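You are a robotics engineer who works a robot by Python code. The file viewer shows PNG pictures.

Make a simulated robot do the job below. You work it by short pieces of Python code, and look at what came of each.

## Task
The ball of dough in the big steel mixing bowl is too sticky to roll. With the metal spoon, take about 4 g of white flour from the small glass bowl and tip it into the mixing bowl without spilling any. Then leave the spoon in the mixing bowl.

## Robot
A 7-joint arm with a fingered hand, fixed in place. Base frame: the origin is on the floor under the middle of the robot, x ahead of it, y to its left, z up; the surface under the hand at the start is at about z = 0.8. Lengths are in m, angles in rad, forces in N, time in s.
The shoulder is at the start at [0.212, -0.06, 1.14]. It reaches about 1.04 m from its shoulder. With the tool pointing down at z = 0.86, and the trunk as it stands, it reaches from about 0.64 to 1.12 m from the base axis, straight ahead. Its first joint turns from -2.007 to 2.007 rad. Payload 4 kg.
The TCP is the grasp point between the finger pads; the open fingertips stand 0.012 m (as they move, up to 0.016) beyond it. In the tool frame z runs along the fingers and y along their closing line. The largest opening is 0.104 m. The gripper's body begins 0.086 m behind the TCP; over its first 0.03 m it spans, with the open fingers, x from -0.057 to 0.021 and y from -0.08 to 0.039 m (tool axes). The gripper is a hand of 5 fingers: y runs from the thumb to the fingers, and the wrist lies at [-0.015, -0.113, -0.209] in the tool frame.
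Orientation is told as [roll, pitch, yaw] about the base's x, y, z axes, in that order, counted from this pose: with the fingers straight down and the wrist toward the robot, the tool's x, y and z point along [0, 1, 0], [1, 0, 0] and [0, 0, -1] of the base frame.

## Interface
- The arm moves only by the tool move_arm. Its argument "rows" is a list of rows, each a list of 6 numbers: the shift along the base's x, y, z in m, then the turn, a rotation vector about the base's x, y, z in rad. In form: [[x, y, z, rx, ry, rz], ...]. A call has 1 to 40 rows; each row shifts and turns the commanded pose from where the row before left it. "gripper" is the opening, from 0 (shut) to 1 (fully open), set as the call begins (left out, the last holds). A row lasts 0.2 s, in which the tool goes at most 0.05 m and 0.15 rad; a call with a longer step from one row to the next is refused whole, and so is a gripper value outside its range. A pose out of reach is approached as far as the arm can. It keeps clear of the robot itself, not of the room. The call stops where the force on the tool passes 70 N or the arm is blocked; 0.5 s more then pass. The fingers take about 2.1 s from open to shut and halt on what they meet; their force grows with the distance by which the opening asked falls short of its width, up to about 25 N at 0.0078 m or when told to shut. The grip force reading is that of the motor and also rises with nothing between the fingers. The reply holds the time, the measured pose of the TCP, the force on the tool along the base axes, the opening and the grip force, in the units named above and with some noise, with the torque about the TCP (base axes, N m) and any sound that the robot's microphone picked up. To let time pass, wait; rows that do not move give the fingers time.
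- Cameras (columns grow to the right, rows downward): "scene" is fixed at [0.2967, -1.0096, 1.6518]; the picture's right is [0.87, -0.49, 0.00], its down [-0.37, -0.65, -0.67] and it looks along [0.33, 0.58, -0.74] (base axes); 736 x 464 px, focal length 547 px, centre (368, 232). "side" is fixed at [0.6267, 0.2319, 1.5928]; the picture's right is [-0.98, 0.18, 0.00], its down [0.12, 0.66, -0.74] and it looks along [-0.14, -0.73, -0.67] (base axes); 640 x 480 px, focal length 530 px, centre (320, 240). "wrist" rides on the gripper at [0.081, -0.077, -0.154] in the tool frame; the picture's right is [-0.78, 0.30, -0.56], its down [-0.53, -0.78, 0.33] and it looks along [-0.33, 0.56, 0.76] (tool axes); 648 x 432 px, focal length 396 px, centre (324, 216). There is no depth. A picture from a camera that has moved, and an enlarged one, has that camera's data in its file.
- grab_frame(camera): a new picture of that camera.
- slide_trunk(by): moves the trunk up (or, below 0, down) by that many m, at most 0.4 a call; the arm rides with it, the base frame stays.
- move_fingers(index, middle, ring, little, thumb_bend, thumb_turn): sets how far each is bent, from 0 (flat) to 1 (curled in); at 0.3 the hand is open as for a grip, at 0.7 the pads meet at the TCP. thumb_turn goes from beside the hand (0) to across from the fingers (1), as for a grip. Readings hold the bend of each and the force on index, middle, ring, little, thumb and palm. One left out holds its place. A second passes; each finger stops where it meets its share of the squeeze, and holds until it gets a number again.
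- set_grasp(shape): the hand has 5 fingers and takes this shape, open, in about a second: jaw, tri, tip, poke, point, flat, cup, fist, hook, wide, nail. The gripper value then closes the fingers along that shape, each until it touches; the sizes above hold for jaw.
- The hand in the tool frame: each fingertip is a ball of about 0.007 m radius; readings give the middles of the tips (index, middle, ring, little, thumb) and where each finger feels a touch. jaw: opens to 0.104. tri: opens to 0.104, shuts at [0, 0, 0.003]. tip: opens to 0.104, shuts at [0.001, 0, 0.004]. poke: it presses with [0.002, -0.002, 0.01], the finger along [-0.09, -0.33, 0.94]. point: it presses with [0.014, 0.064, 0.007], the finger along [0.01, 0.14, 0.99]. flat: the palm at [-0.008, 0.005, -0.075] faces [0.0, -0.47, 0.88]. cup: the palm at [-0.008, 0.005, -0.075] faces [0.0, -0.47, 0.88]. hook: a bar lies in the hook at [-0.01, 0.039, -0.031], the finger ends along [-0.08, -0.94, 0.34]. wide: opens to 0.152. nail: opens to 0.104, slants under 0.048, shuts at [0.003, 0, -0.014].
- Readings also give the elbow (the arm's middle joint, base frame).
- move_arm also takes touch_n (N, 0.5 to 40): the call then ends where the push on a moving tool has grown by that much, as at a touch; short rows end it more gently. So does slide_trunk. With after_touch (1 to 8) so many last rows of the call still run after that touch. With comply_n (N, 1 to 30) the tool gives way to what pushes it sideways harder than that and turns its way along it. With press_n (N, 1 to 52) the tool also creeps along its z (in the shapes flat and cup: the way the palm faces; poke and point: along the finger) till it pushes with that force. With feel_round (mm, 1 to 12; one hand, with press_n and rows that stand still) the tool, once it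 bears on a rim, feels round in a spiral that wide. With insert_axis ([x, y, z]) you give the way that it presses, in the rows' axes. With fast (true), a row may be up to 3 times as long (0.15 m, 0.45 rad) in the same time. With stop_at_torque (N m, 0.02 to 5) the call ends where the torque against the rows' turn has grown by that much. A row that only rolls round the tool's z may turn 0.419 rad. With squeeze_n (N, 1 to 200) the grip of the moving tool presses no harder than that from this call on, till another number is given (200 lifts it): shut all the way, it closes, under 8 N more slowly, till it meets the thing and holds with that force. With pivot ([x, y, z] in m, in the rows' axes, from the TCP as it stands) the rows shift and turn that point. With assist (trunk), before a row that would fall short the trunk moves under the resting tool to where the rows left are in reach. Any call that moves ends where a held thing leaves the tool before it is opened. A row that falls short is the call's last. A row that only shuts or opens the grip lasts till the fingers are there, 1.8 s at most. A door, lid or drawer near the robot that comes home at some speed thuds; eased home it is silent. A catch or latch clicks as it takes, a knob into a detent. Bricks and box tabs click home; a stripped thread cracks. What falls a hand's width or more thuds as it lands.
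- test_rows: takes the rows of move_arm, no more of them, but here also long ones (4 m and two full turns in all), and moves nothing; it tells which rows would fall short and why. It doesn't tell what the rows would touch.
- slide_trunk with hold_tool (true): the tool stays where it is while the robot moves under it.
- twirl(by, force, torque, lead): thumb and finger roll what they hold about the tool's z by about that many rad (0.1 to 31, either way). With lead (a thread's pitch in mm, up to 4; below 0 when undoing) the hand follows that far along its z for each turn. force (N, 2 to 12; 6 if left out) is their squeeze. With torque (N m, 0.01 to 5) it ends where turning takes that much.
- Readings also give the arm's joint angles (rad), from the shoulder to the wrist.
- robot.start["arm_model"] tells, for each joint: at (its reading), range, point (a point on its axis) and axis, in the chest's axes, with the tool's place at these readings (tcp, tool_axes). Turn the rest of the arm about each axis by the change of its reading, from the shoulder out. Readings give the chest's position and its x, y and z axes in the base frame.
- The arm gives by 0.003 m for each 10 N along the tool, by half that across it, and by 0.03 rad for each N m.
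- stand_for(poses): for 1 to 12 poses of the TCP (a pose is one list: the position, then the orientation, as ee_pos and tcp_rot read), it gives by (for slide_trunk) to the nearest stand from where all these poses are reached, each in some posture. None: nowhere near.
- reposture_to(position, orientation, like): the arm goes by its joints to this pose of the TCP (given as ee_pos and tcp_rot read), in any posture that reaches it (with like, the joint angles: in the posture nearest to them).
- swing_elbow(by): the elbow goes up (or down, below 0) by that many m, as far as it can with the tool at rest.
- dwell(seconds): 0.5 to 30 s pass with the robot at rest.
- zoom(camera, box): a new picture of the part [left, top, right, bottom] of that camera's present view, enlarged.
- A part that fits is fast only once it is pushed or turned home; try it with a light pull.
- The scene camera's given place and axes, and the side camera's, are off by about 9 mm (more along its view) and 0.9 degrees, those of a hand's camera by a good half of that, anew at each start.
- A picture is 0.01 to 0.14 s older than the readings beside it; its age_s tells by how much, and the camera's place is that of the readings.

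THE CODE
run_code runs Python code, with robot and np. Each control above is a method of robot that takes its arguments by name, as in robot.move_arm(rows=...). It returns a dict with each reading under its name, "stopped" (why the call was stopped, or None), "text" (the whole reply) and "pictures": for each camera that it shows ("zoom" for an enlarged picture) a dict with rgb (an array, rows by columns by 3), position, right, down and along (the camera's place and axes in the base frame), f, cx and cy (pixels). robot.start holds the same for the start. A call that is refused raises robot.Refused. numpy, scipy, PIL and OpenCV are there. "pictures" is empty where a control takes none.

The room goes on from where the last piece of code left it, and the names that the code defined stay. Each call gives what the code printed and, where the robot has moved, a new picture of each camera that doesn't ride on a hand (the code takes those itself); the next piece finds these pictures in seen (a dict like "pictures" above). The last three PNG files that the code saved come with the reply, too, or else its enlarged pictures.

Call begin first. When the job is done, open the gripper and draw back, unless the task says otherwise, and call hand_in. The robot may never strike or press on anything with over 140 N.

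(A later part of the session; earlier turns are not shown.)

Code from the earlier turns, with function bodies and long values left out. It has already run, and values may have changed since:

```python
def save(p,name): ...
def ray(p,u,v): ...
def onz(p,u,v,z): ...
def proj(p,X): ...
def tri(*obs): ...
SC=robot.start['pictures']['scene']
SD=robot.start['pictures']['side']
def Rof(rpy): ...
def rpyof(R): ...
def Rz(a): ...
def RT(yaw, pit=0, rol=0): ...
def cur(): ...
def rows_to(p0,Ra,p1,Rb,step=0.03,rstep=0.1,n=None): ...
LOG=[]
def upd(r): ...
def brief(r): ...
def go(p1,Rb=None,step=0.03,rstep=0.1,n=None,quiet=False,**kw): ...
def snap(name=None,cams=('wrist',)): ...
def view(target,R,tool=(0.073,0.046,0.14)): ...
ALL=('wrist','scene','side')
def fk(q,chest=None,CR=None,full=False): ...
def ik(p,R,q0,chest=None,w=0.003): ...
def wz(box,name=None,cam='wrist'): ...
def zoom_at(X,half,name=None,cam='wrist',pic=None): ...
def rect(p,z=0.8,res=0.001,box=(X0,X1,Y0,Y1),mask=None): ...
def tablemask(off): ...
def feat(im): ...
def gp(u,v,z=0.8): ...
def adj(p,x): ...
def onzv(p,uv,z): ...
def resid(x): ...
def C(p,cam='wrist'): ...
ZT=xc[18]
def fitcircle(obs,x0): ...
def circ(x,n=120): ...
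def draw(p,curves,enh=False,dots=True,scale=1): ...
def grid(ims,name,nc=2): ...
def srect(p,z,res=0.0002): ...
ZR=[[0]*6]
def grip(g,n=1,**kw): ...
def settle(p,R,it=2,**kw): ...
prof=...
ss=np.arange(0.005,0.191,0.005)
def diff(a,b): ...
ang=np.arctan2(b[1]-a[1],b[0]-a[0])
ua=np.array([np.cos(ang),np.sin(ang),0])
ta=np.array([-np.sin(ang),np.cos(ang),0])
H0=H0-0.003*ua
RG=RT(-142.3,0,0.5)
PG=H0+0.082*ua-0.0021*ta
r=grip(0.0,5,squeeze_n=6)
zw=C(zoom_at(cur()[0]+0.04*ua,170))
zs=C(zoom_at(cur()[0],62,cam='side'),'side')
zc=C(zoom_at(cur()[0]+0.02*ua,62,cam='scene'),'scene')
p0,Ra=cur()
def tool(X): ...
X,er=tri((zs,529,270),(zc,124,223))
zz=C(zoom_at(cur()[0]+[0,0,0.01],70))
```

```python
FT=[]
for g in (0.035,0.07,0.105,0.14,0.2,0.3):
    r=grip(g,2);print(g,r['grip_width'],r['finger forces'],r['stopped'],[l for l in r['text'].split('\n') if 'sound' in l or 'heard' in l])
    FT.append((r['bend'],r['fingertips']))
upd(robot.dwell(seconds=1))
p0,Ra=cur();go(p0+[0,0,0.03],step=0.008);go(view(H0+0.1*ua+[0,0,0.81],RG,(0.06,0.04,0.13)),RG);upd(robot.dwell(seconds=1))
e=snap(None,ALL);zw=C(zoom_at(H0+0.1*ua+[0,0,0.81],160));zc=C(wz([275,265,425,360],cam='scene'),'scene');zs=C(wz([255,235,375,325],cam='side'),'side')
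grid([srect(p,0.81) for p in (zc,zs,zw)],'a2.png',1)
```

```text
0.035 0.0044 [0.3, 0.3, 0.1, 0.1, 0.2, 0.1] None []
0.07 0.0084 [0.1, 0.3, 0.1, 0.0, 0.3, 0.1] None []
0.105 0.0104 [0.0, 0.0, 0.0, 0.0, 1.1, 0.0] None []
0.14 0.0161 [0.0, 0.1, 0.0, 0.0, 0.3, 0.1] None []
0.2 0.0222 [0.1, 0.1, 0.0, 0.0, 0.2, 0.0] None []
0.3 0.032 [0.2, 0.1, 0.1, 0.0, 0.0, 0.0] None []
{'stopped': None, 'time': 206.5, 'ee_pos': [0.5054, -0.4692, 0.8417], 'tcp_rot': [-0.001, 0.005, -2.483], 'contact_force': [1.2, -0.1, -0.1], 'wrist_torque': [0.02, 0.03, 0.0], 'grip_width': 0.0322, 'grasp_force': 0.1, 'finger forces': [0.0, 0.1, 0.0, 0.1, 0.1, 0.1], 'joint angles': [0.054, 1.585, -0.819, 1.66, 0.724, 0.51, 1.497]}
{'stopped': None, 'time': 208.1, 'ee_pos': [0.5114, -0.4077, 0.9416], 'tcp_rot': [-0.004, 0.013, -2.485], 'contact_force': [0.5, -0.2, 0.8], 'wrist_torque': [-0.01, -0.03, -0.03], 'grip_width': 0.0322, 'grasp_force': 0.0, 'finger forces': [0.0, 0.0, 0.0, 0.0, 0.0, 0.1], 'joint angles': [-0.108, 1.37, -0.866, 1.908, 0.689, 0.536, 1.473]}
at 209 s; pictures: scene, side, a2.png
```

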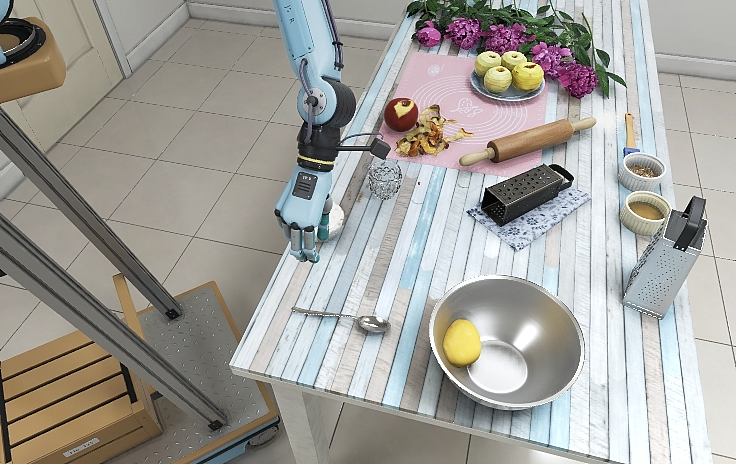

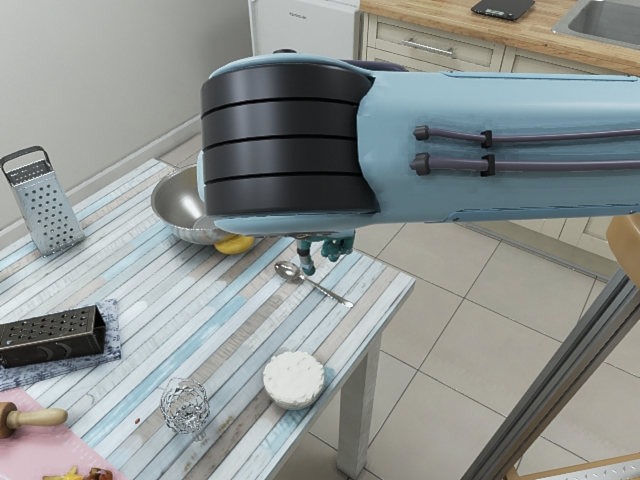

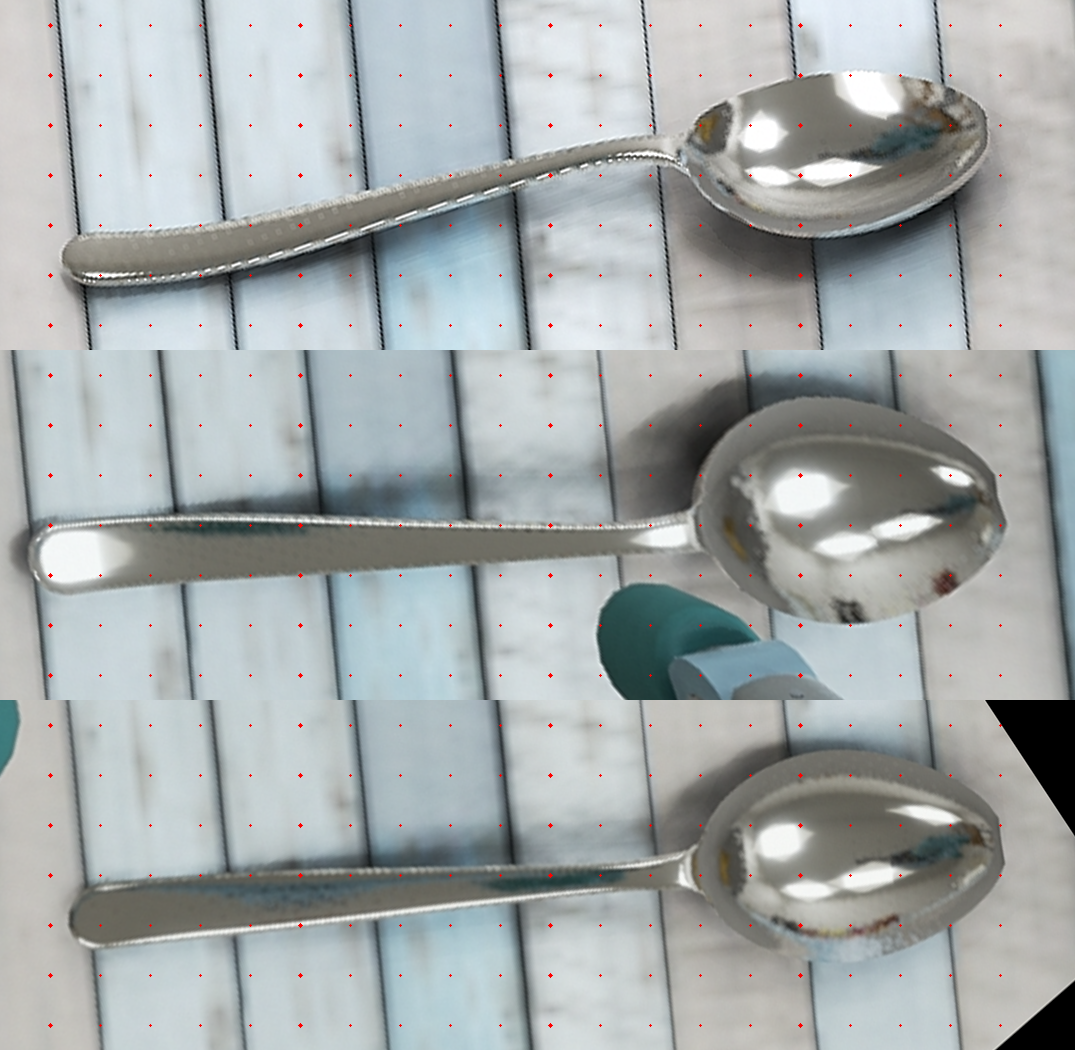

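```python
def mf(**kw): return upd(robot.move_fingers(**kw))
r=mf(index=0.3,middle=0.3,ring=0.3,little=0.3)
TH=[]
for b in (0.6,0.65,0.7,0.73,0.76,0.8,0.85,0.9,1.0):
    r=mf(thumb_bend=b);print('thumb',b,r['bend'][4:],r['fingertips'][4]);TH.append((b,r['fingertips'][4]))
for tt in (0.9,0.8):
  for b in (0.8,0.7):
    r=mf(thumb_bend=b,thumb_turn=tt);print('thumb',b,tt,r['bend'][4:],r['fingertips'][4])
r=mf(thumb_bend=0.35,thumb_turn=1.0)
for b in (0.5,0.6,0.65,0.7,0.73,0.76,0.8,0.85,0.9):
    r=mf(index=b,middle=b,ring=b,little=b);print('fing',b,r['bend'][:4],r['fingertips'][:4])
r=mf(index=0.5,middle=0.5,ring=0.5,little=0.5)
```

```text
thumb 0.6 [0.6, 1.0] [0.0001, -0.0214, 0.0032]
thumb 0.65 [0.65, 1.0] [0.0007, -0.0123, 0.0014]
thumb 0.7 [0.69, 1.0] [0.002, -0.0065, 0.0016]
thumb 0.73 [0.73, 1.0] [0.0024, -0.0006, 0.0001]
thumb 0.76 [0.77, 1.0] [0.0043, 0.004, -0.0015]
thumb 0.8 [0.81, 1.0] [0.0053, 0.0115, -0.0055]
thumb 0.85 [0.9, 1.0] [-0.0071, 0.0179, -0.0104]
thumb 0.9 [1.0, 0.97] [-0.0064, 0.0222, -0.0154]
thumb 1.0 [1.0, 0.96] [-0.0062, 0.0256, -0.0163]
thumb 0.8 0.9 [0.85, 0.98] [0.0006, 0.0139, -0.0074]
thumb 0.7 0.9 [0.71, 0.98] [0.0087, -0.0051, 0.0019]
thumb 0.8 0.8 [0.81, 0.97] [0.012, 0.009, -0.0056]
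thumb 0.7 0.8 [0.72, 0.96] [0.0106, -0.0066, 0.0018]
fing 0.5 [0.48, 0.45, 0.5, 0.58] [[0.0054, 0.035, 0.006], [-0.0108, 0.0393, 0.0048], [-0.027, 0.0339, 0.0002], [-0.041, 0.0257, -0.0143]]
fing 0.6 [0.6, 0.56, 0.57, 0.6] [[0.0061, 0.0193, 0.0039], [-0.0112, 0.0244, 0.0054], [-0.0282, 0.0239, -0.0006], [-0.0431, 0.023, -0.0126]]
fing 0.65 [0.65, 0.64, 0.65, 0.64] [[0.0052, 0.0142, 0.0041], [-0.0106, 0.0157, 0.0039], [-0.0279, 0.0138, 0.0005], [-0.043, 0.0173, -0.0115]]
fing 0.7 [0.69, 0.7, 0.7, 0.69] [[0.0066, 0.0069, 0.0042], [-0.0109, 0.0074, 0.0045], [-0.0289, 0.0073, 0.0003], [-0.0426, 0.0094, -0.0114]]
fing 0.73 [0.71, 0.73, 0.73, 0.72] [[0.0056, 0.0036, 0.002], [-0.0115, 0.0022, -0.0004], [-0.0261, 0.0, -0.0055], [-0.0396, 0.0046, -0.0136]]
fing 0.76 [0.71, 0.74, 0.75, 0.73] [[0.0056, 0.0036, 0.002], [-0.0094, -0.0026, -0.0042], [-0.0263, -0.0042, -0.0079], [-0.0385, 0.0018, -0.0162]]
fing 0.8 [0.74, 0.78, 0.77, 0.77] [[0.0062, -0.0022, -0.001], [-0.0097, -0.0082, -0.0101], [-0.0248, -0.0088, -0.0132], [-0.0364, -0.0055, -0.0196]]
fing 0.85 [0.76, 0.81, 0.81, 0.79] [[0.0057, -0.0055, -0.0048], [-0.0094, -0.0129, -0.0183], [-0.0248, -0.0146, -0.0203], [-0.0356, -0.0097, -0.0234]]
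fing 0.9 [0.78, 0.85, 0.84, 0.81] [[0.0044, -0.0098, -0.0107], [-0.0087, -0.0155, -0.0255], [-0.0243, -0.0182, -0.0299], [-0.034, -0.0129, -0.0278]]
at 244 s; pictures: scene, side
```

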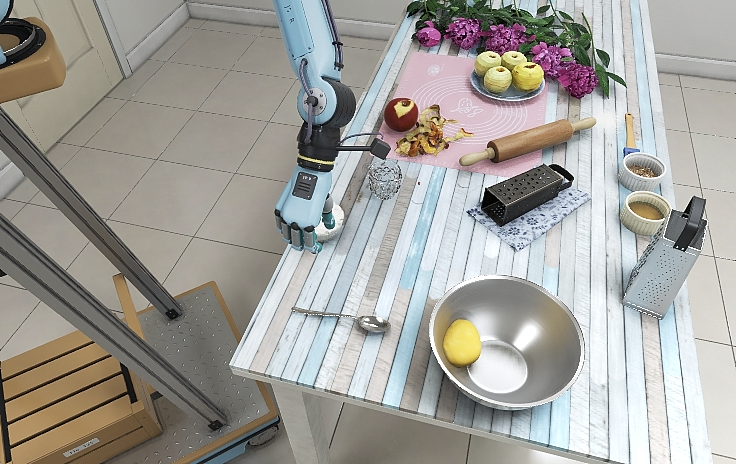

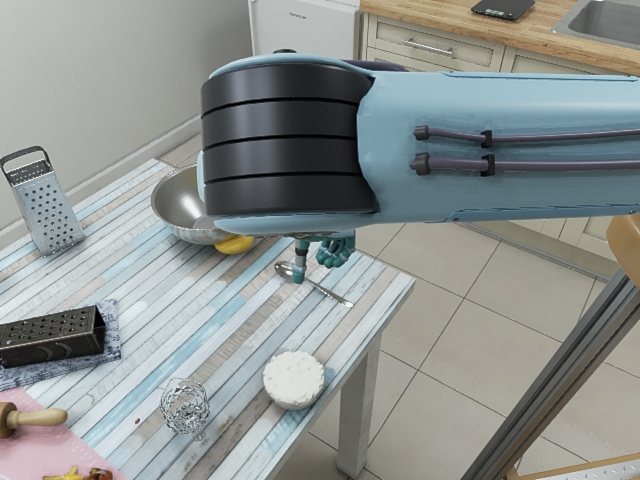

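```python
# table edge from the calibrated views
sd=C(SD,'side');sc=C(SC,'scene')
upd(robot.set_grasp(shape='tri'));grip(0.22,2)
PG=H0+0.080*ua-0.003*ta
RG=RT(np.degrees(ang)+8.3-90,-8,-5)
print(PG,np.degrees(ang)+8.3)
go(PG+[0,0,0.87],RG);go(PG+[0,0,0.828],RG,step=0.012);settle(PG+[0,0,0.828],RG,it=1)
zw=C(zoom_at(cur()[0]+0.02*ua,160));zs=C(zoom_at(cur()[0],62,cam='scene'),'scene')
cl=H0+np.outer(ss-0.002,ua)+np.outer(np.interp(ss-0.002,[0.02,0.05,0.08,0.1,0.12,0.157,0.19],[-0.0112,-0.0075,-0.003,-0.0001,0.0017,0.0036,0.0055]),ta)+np.outer(np.interp(ss,prof[:,0],prof[:,1]),[0,0,1])
grid([draw(zw,[cl]),draw(zs,[cl])],'a1.png')
im=rect(C(LOG[5]['pics']['wrist']),z=ZT,res=0.0005,box=(0.28,0.58,-0.52,-0.22))[0];im2=rect(sc,z=ZT,res=0.0005,box=(0.28,0.58,-0.52,-0.22))[0]
grid([im,im2],'a2.png')
```

```text
[ 0.504  -0.4658  0.    ] -42.547860146256454
{'stopped': None, 'time': 248.6, 'ee_pos': [0.5055, -0.464, 0.8702], 'tcp_rot': [0.145, -0.086, -2.328], 'contact_force': [-0.5, -0.4, 0.2], 'wrist_torque': [-0.01, -0.03, -0.01], 'grip_width': 0.0236, 'grasp_force': 0.2, 'finger forces': [0.0, 0.1, 0.0, 0.0, 0.0, 0.1], 'joint angles': [-0.059, 1.56, -0.815, 1.829, 0.749, 0.239, 1.477]}
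{'stopped': None, 'time': 250.1, 'ee_pos': [0.5044, -0.4659, 0.8264], 'tcp_rot': [0.144, -0.086, -2.324], 'contact_force': [-0.3, 0.1, 0.1], 'wrist_torque': [0.01, -0.02, 0.01], 'grip_width': 0.0236, 'grasp_force': 0.1, 'finger forces': [0.1, 0.1, 0.1, 0.0, 0.0, 0.0], 'joint angles': [-0.047, 1.655, -0.796, 1.749, 0.771, 0.237, 1.511]}
settled [ 0.0002 -0.0018  0.0002] [-0.0024 -0.0048  0.0049]
at 252 s; pictures: scene, side, a1.png, a2.png
```

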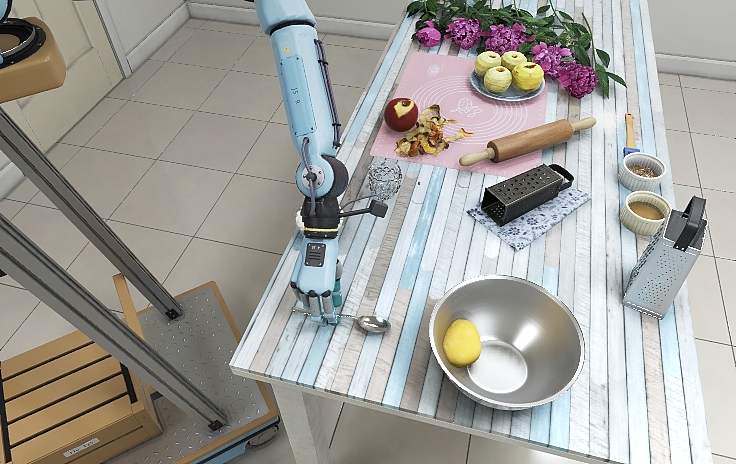

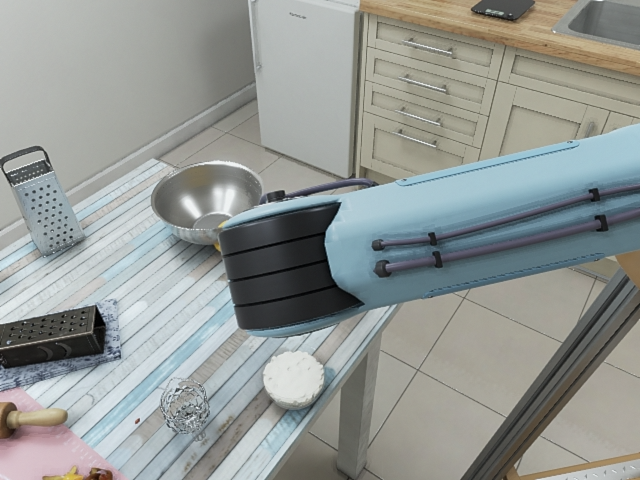

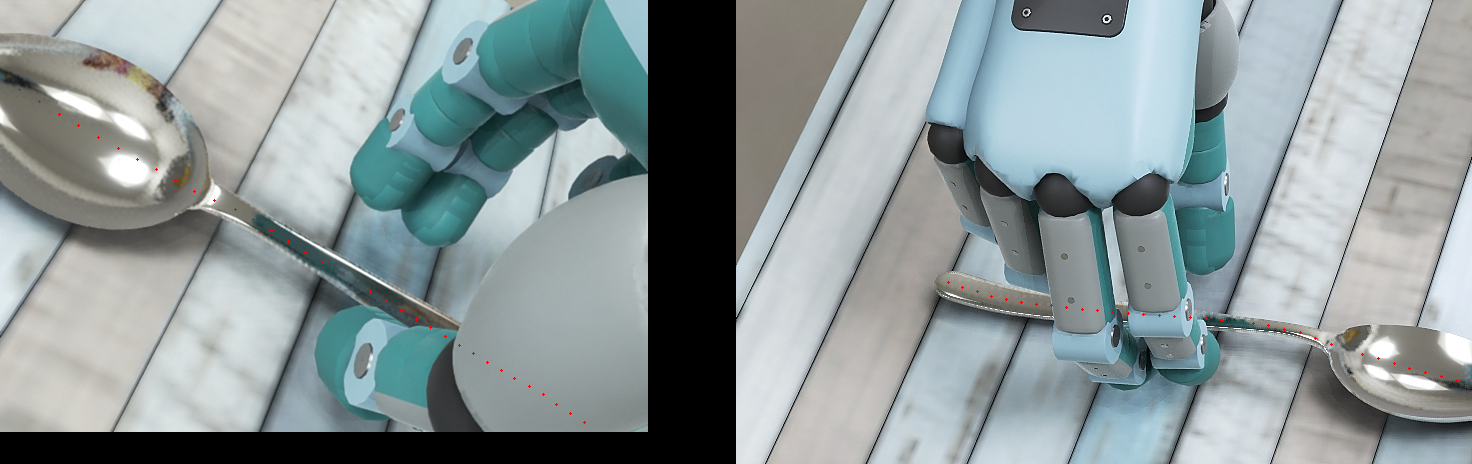

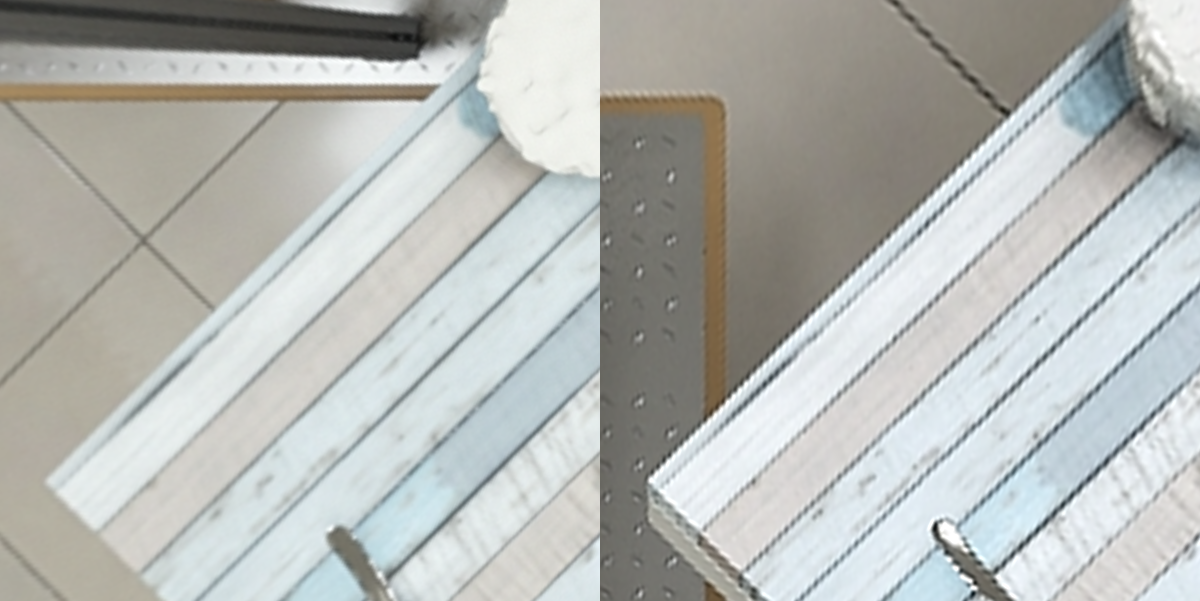

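```python
EC=np.array([0.303,-0.4615,0]);ed=np.array([0.708,0.706,0]);ed/=np.linalg.norm(ed);en=np.array([-ed[1],ed[0],0])
def pmean(n=3):
    return np.mean([upd(robot.dwell(seconds=0.5))['ee_pos'] for i in range(n)],0)
pm=pmean();d=PG+[0,0,0.8145]-pm;print(d)
r=upd(robot.move_arm(rows=[list(map(float,np.r_[d/6,0,0,0]))]*6,gripper=0.16));print(pmean(2)-PG,r['finger forces'])
r=grip(0.0,6,squeeze_n=4);print(r['text'])
zw=C(zoom_at(cur()[0]+0.04*ua,170));zc=C(zoom_at(cur()[0]+0.02*ua,62,cam='scene'),'scene')
grid([np.asarray(zw['rgb']),np.asarray(zc['rgb'])],'a1.png')
```

```text
[-0.0002  0.0017 -0.0138]
[-0.0016  0.0009  0.8146] [0.1, 0.0, 0.0, 0.0, 0.0, 0.0]
time: 257.9
ee_pos: [0.5024, -0.4649, 0.8145]
tcp_rot: [0.135, -0.088, -2.33]
contact_force: [-0.9, -0.6, -0.2]
mean force: [0.1, -0.07, 0.05]
wrist_torque: [-0.04, -0.05, -0.01]
grip_width: 0.0056
grasp_force: 3.8
shape: tri
bend: [0.68, 0.67, 0.99, 1.0, 0.68, 1.0]
finger forces: [2.2, 1.7, 0.0, 0.0, 3.7, 0.0]
fingertips: [[0.0092, 0.0092, 0.0037], [-0.0091, 0.0118, 0.0036], [-0.0243, -0.0068, -0.0617], [-0.0356, -0.0071, -0.0669], [0.0001, -0.0103, 0.0036]]
touch: [[0.0082, 0.0035, 0.0031], [-0.0091, 0.005, 0.0025], -, -, [0.0002, -0.0045, 0.0029]]
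joint angles: [-0.051, 1.684, -0.799, 1.719, 0.775, 0.26, 1.529]
elbow: [0.5901, -0.0679, 1.2701]
joints allow a turn about the tool's z of: [2.618, -2.618]
trunk travel left (down, up): [-0.88, 0.03]
chest position: [0.1769, 0.0006, 1.3459]
chest axes: [[1.0, 0.0, -0.0009], [0.0, 1.0, 0.0005], [0.0009, -0.0005, 1.0]]
at 258 s; pictures: scene, side, a1.png
```

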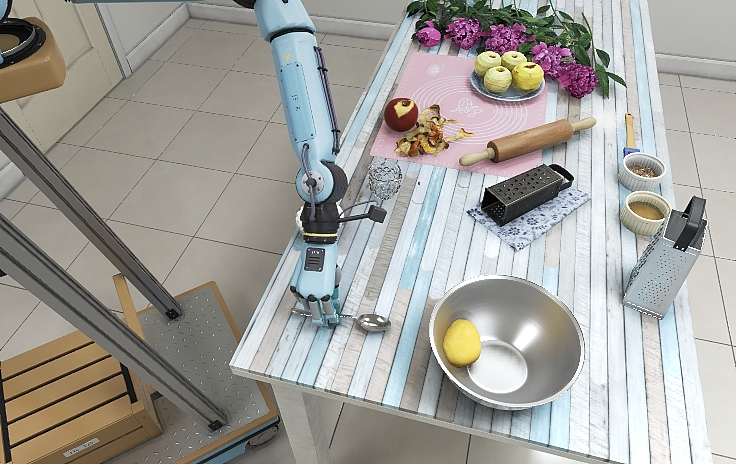

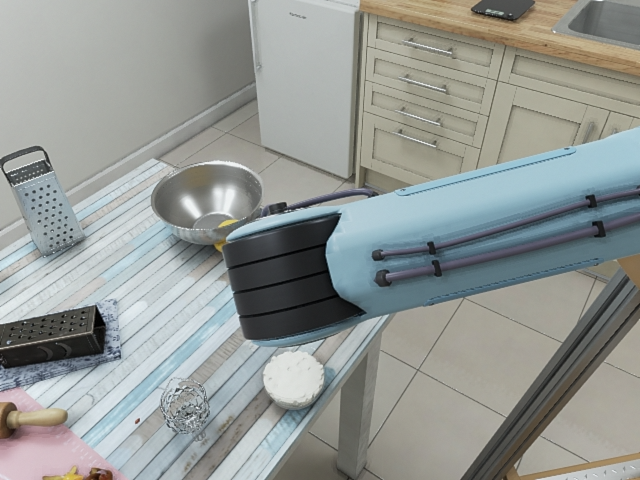

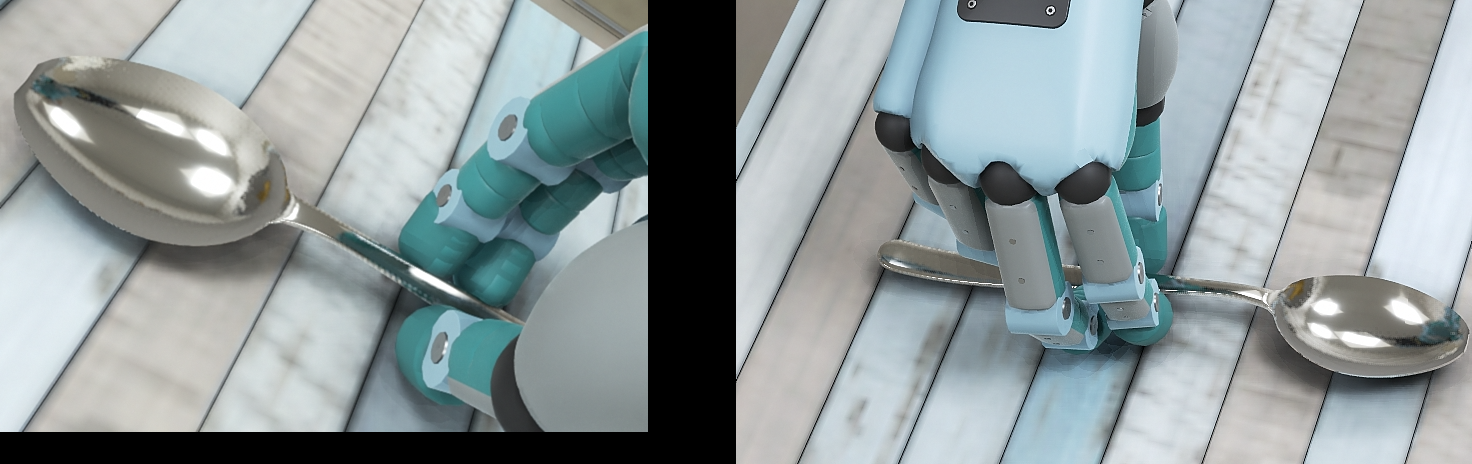

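```python
def short(r): 
    return {k:r.get(k) for k in ('stopped','time','ee_pos','grip_width','grasp_force','finger forces','touch')}
WB=[0,40,360,280]
A0=wz(WB)
for sq in (7,10):
    r=grip(0.0,4,squeeze_n=sq);print(short(r))
A1=wz(WB)
r=upd(robot.move_arm(rows=[[0,0,0.002,0,0,0]]*4+ZR*2));print(short(r))
A2=wz(WB)
r=upd(robot.dwell(seconds=10));print(short(r),r['mean force'])
A3=wz(WB)
grid([np.asarray(a['rgb']) for a in (A0,A1,A2,A3)],'a1.png')
```

```text
{'stopped': None, 'time': 258.8, 'ee_pos': [0.5024, -0.4649, 0.8145], 'grip_width': 0.0049, 'grasp_force': 7.0, 'finger forces': [3.5, 3.1, 0.1, 0.0, 6.5, 0.0], 'touch': [[0.0088, 0.0042, 0.0021], [-0.0085, 0.005, 0.0027], None, None, [-0.0002, -0.0033, 0.0031]]}
{'stopped': None, 'time': 259.7, 'ee_pos': [0.5024, -0.4649, 0.8145], 'grip_width': 0.004, 'grasp_force': 10.5, 'finger forces': [4.5, 4.7, 0.0, 0.0, 9.3, 0.0], 'touch': [[0.0078, 0.0052, 0.002], [-0.0076, 0.0052, 0.0028], None, None, [0.0, -0.0033, 0.0017]]}
{'stopped': None, 'time': 261.2, 'ee_pos': [0.5032, -0.4654, 0.8226], 'grip_width': 0.0019, 'grasp_force': 9.5, 'finger forces': [0.1, 0.0, 0.0, 0.1, 0.1, 0.1], 'touch': None}
{'stopped': None, 'time': 271.2, 'ee_pos': [0.5032, -0.4654, 0.8225], 'grip_width': 0.0, 'grasp_force': 9.9, 'finger forces': [0.0, 0.0, 0.1, 0.0, 0.1, 0.1], 'touch': None} [-0.08, -0.05, -0.2]
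at 271 s; pictures: scene, side, a1.png
```

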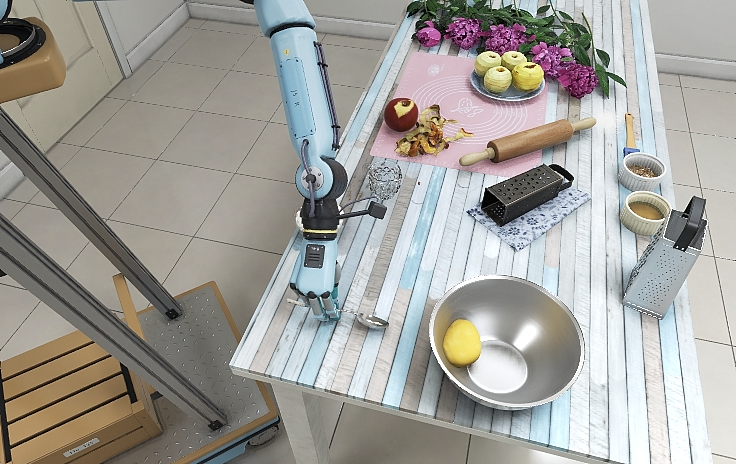

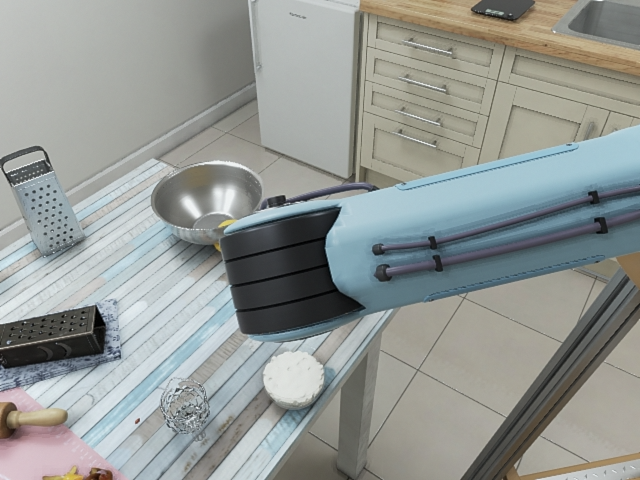

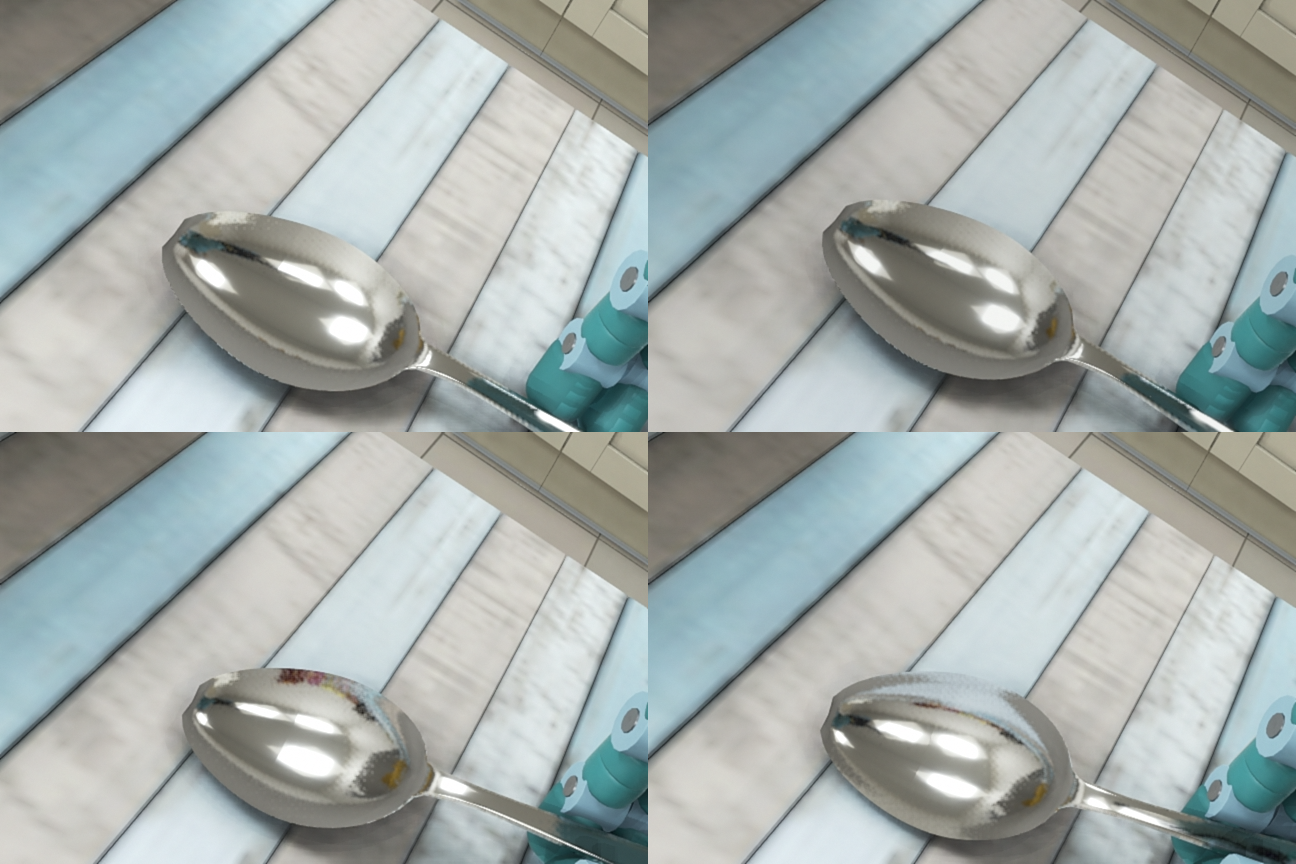

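```python
grip(0.0,2,squeeze_n=3)
p0,Ra=cur()
Rb=RT(-140,-3,0);p1=np.r_[p0[:2],0.8165]
go(p1,Rb,n=8,quiet=True)
dd=np.array([np.cos(np.radians(117)),np.sin(np.radians(117)),0])
p2=p1+0.085*dd;Rb=RT(-154,-3,0)
print(robot.test_rows(rows=rows_to(*cur(),p2,Rb,n=24))['text'])
r=go(p2,Rb,n=24)
upd(robot.dwell(seconds=0.5))
zw=C(robot.grab_frame(camera='wrist')['pictures']['wrist']);zc=C(zoom_at(cur()[0]+0.01*ua,75,cam='scene'),'scene')
grid([np.asarray(zw['rgb']),np.asarray(zc['rgb'])],'a1.png');print(-(cur()[0]-EC)@en)
```

```text
every row is in reach
fingertips at the last pose, as now bent (base frame): [[0.464, -0.402, 0.814], [0.457, -0.385, 0.813], [0.458, -0.363, 0.878], [0.454, -0.352, 0.883], [0.468, -0.39, 0.815]]
{'stopped': None, 'time': 279.5, 'ee_pos': [0.4634, -0.3903, 0.8191], 'tcp_rot': [0.048, 0.004, -2.687], 'contact_force': [0.2, -0.4, -0.7], 'wrist_torque': [0.02, -0.02, 0.0], 'grip_width': 0.0, 'grasp_force': 2.6, 'finger forces': [0.1, 0.0, 0.0, 0.1, 0.1, 0.1], 'joint angles': [-0.054, 1.597, -0.737, 1.813, 0.841, 0.485, 1.665]}
0.06277121638874046
at 280 s; pictures: scene, side, a1.png
```

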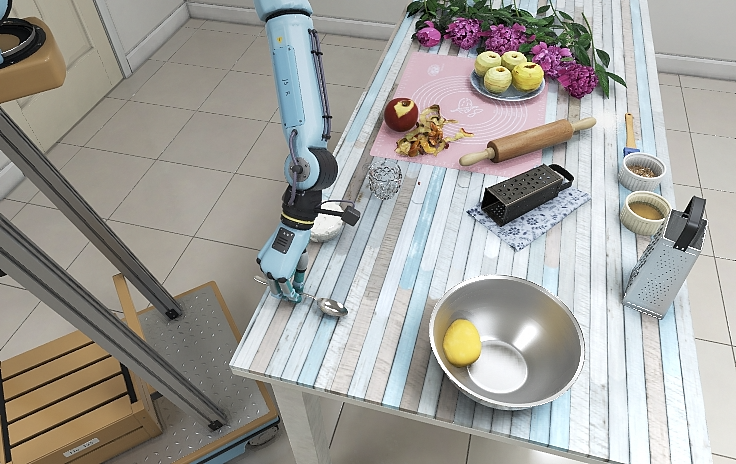

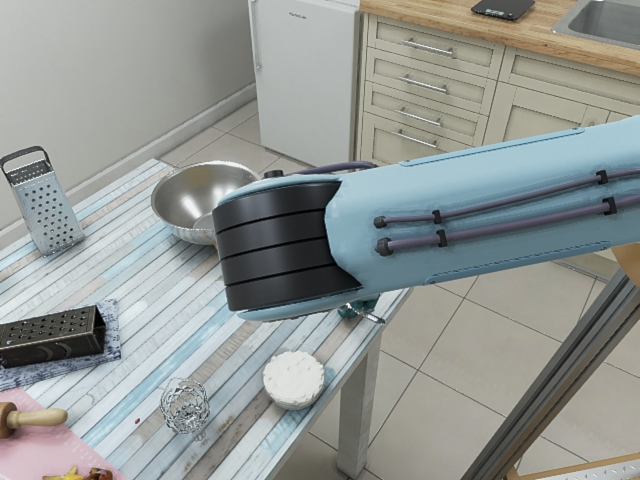

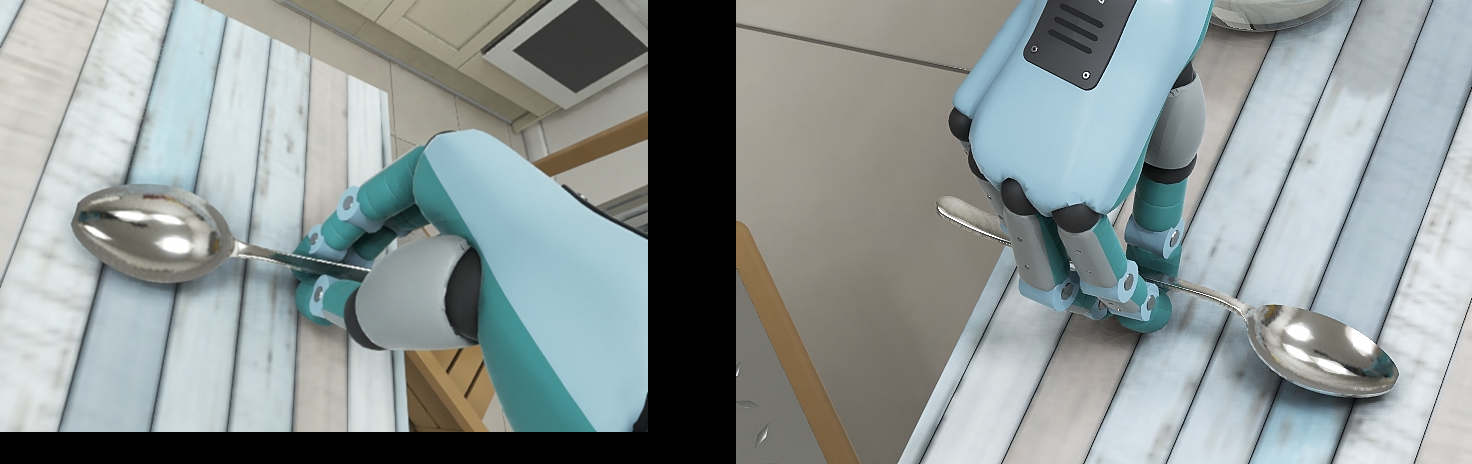

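```python
zs=C(wz([330,280,440,362],cam='side'),'side');save(zs,'a1.png')
Pn,er=tri((zw,237,248),(zc,1247-736,311));print('neck',Pn,er,-(Pn-EC)@en)
Pt,er=tri((zw,73,214),(zc,1398-736,380));print('tip',Pt,er,-(Pt-EC)@en)
Pe,er=tri((C(SD,'side'),385,321),(zc,938-736,204));print('end',Pe,er,-(Pe-EC)@en)
print(np.linalg.norm(Pt-Pe),np.degrees(np.arctan2(*(Pt-Pe)[[1,0]])),(cur()[0]-Pe)@(Pt-Pe)/np.linalg.norm(Pt-Pe))
```

```text
neck [ 0.4907 -0.4289  0.8235] [0.0004, 0.0004] 0.10945181900436837
tip [ 0.5293 -0.4758  0.8083] [0.0001, 0.0001] 0.1699176895652956
end [ 0.4069 -0.336   0.8402] [0.0001, 0.0001] -0.015502925613276075
0.18852959979801578 -48.79667028454832 0.08041665614440859
at 280 s; pictures: a1.png
```

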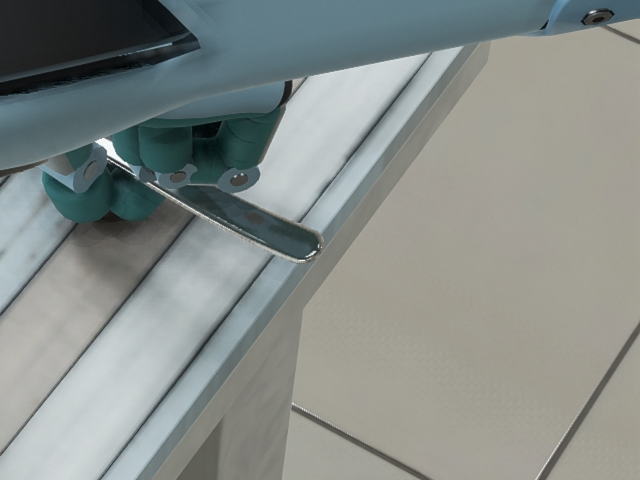

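```python
r=go([0.480,-0.378,0.8165],RT(-163,0,0),n=10,quiet=True)
r=go([0.462,-0.341,0.8155],RT(-165,0,0),n=14)
upd(robot.dwell(seconds=0.5))
zw=C(robot.grab_frame(camera='wrist')['pictures']['wrist']);zc=C(zoom_at(cur()[0]+0.01*ua,75,cam='scene'),'scene');zs=C(zoom_at(cur()[0],70,cam='side'),'side')
grid([np.asarray(a['rgb']) for a in (zw,zc,zs)],'a1.png');print(-(cur()[0]-EC)@en)
```

```text
{'stopped': None, 'time': 285.8, 'ee_pos': [0.4628, -0.3398, 0.8157], 'tcp_rot': [0.0, -0.003, -2.883], 'contact_force': [-0.7, -0.1, -0.1], 'wrist_torque': [0.01, 0.02, 0.0], 'grip_width': 0.0, 'grasp_force': 3.2, 'finger forces': [0.1, 0.0, 0.0, 0.0, 0.0, 0.1], 'joint angles': [-0.103, 1.595, -0.724, 1.806, 0.86, 0.663, 1.827]}
0.026517577935057768
at 286 s; pictures: scene, side, a1.png
```

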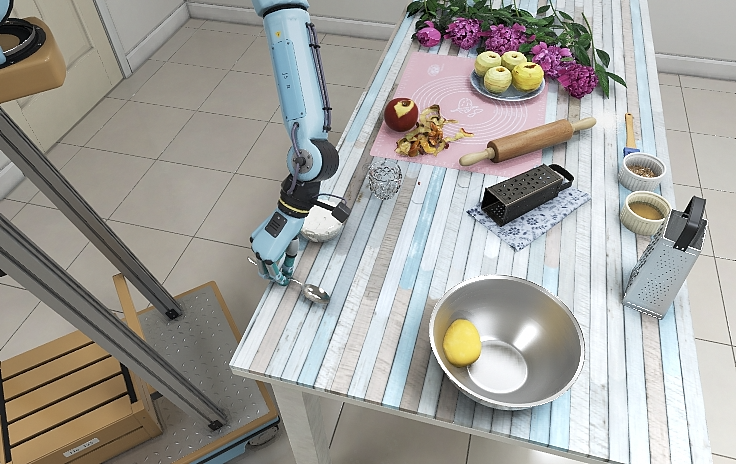

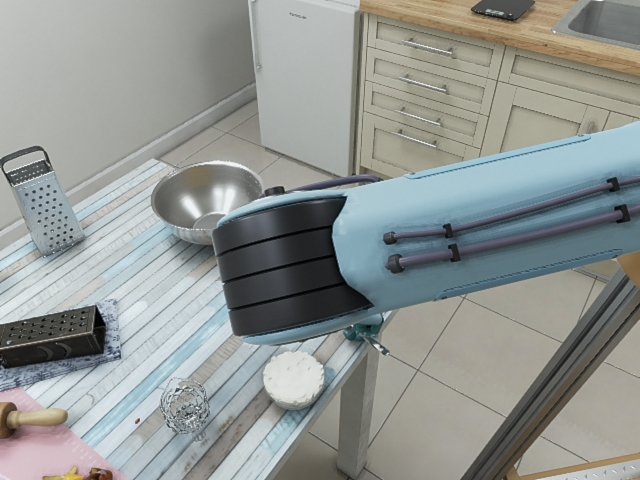

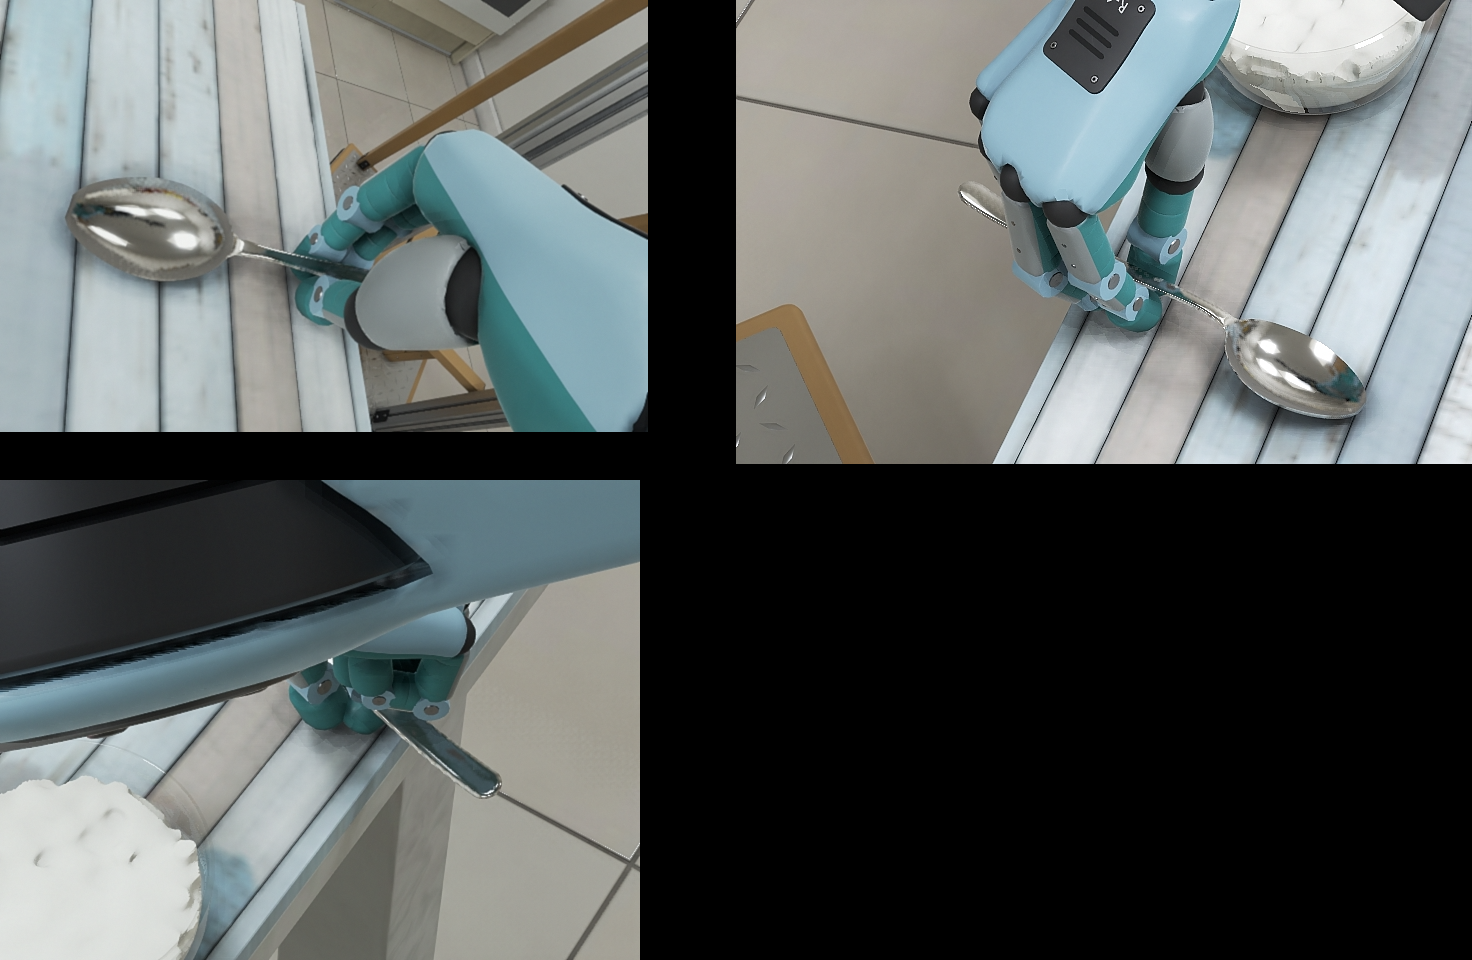

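```python
Pn,er=tri((zw,237,247),(zc,1227-736,320));print('neck',Pn,er,-(Pn-EC)@en)
Pt,er=tri((zw,67,212),(zc,1364-736,404));print('tip',Pt,er,-(Pt-EC)@en)
Pe,er=tri((zs,497,793-480),(zc,961-736,188));print('end',Pe,er,-(Pe-EC)@en)
print(np.degrees(np.arctan2(*(Pt-Pe)[[1,0]])))
assert -0.056<-(Pe-EC)@en<-0.035
p0,Ra=cur()
go(np.r_[p0[:2],0.8128],RT(-160,0,0),n=6,quiet=True)
ims=[]
for g in (0.035,0.07,0.105,0.14,0.18):
    r=grip(g,3);print(g,short(r));ims.append(np.asarray(robot.grab_frame(camera='wrist')['pictures']['wrist']['rgb'])[100:400,:450])
upd(robot.dwell(seconds=1));ims.append(np.asarray(robot.grab_frame(camera='wrist')['pictures']['wrist']['rgb'])[100:400,:450])
grid(ims,'a1.png',3)
```

```text
neck [ 0.4824 -0.3836  0.8226] [0.001, 0.001] 0.07151392789383645
tip [ 0.5132 -0.4359  0.8094] [0.0002, 0.0002] 0.13029594585792798
end [ 0.4166 -0.2732  0.8287] [0.0002, 0.0002] -0.053122769013072765
-59.30109110165385
0.035 {'stopped': None, 'time': 289.0, 'ee_pos': [0.4618, -0.3403, 0.8123], 'grip_width': 0.0038, 'grasp_force': 0.0, 'finger forces': [0.0, 0.5, 0.0, 0.1, 0.1, 0.0], 'touch': [None, [-0.012, 0.0071, 0.0087], None, None, None]}
0.07 {'stopped': None, 'time': 289.9, 'ee_pos': [0.4618, -0.3403, 0.8122], 'grip_width': 0.0079, 'grasp_force': 0.1, 'finger forces': [0.0, 0.2, 0.0, 0.0, 0.5, 0.0], 'touch': [None, None, None, None, [0.0016, -0.0113, 0.0077]]}
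0.105 {'stopped': None, 'time': 290.7, 'ee_pos': [0.4619, -0.3403, 0.8122], 'grip_width': 0.0112, 'grasp_force': 0.1, 'finger forces': [0.1, 0.1, 0.1, 0.0, 0.3, 0.1], 'touch': [None, None, None, None, [0.0041, -0.0173, 0.0123]]}
0.14 {'stopped': None, 'time': 291.5, 'ee_pos': [0.4618, -0.3403, 0.8122], 'grip_width': 0.0147, 'grasp_force': 0.1, 'finger forces': [0.1, 0.0, 0.0, 0.0, 0.0, 0.1], 'touch': None}
0.18 {'stopped': None, 'time': 292.5, 'ee_pos': [0.4618, -0.3403, 0.8122], 'grip_width': 0.0187, 'grasp_force': 0.1, 'finger forces': [0.0, 0.0, 0.0, 0.0, 0.1, 0.0], 'touch': None}
at 294 s; pictures: scene, side, a1.png
```

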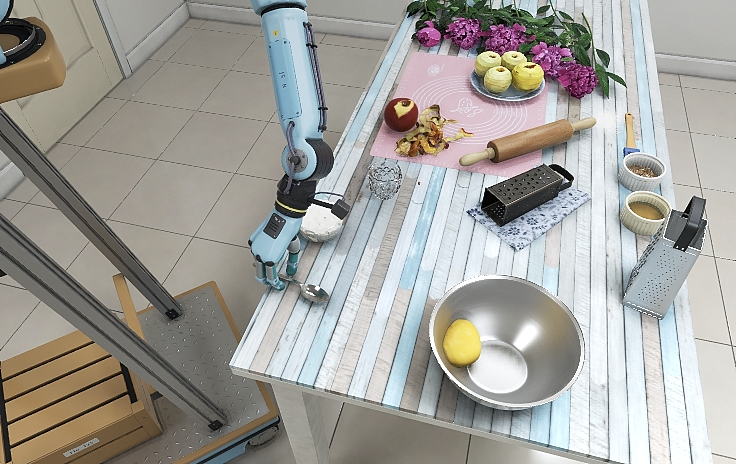

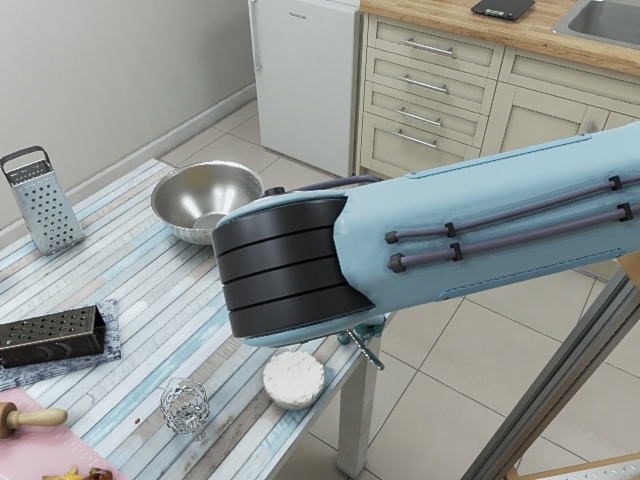

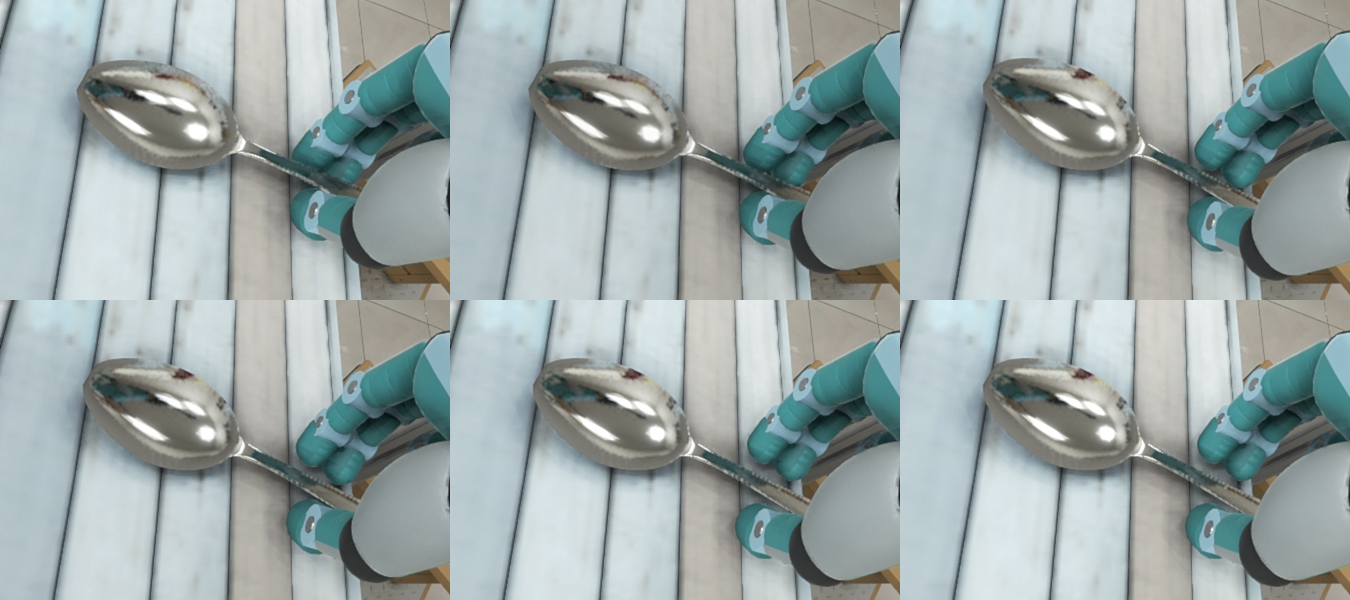

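```python
B0=wz([60,130,300,290]);upd(robot.dwell(seconds=8));B1=wz([60,130,300,290])
d=np.abs(np.asarray(B0['rgb']).astype(int)-np.asarray(B1['rgb']).astype(int));print(d.mean(),(d.max(-1)>40).mean())
grid([np.asarray(B0['rgb']),np.asarray(B1['rgb']),np.clip(d*3,0,255).astype(np.uint8)],'a1.png',3)
if (d.max(-1)>40).mean()<0.01:
    grip(0.28,2);p0,Ra=cur();go(p0+[0,0,0.03],step=0.008,quiet=True);go(p0+[0,0,0.10],quiet=True)
    SP2=np.array([0.47,-0.355,0.80])
    go(view(SP2,RT(-155,0,0),(0.055,0.045,0.14)),RT(-155,0,0));upd(robot.dwell(seconds=0.5))
    zw=C(zoom_at(SP2,150));zc=C(zoom_at(SP2,70,cam='scene'),'scene');zs=C(zoom_at(SP2,70,cam='side'),'side')
    grid([np.asarray(a['rgb']) for a in (zw,zc,zs)],'a2.png')
```

```text
12.98486558832495 3.5722450845907635e-06
{'stopped': None, 'time': 306.2, 'ee_pos': [0.4902, -0.2863, 0.94], 'tcp_rot': [0.002, 0.0, -2.708], 'contact_force': [-0.9, 0.0, 0.0], 'wrist_torque': [-0.02, 0.0, 0.02], 'grip_width': 0.0281, 'grasp_force': 0.1, 'finger forces': [0.0, 0.0, 0.1, 0.1, 0.0, 0.1], 'joint angles': [-0.33, 1.339, -0.831, 2.066, 0.766, 0.667, 1.735]}
at 307 s; pictures: scene, side, a1.png, a2.png
```

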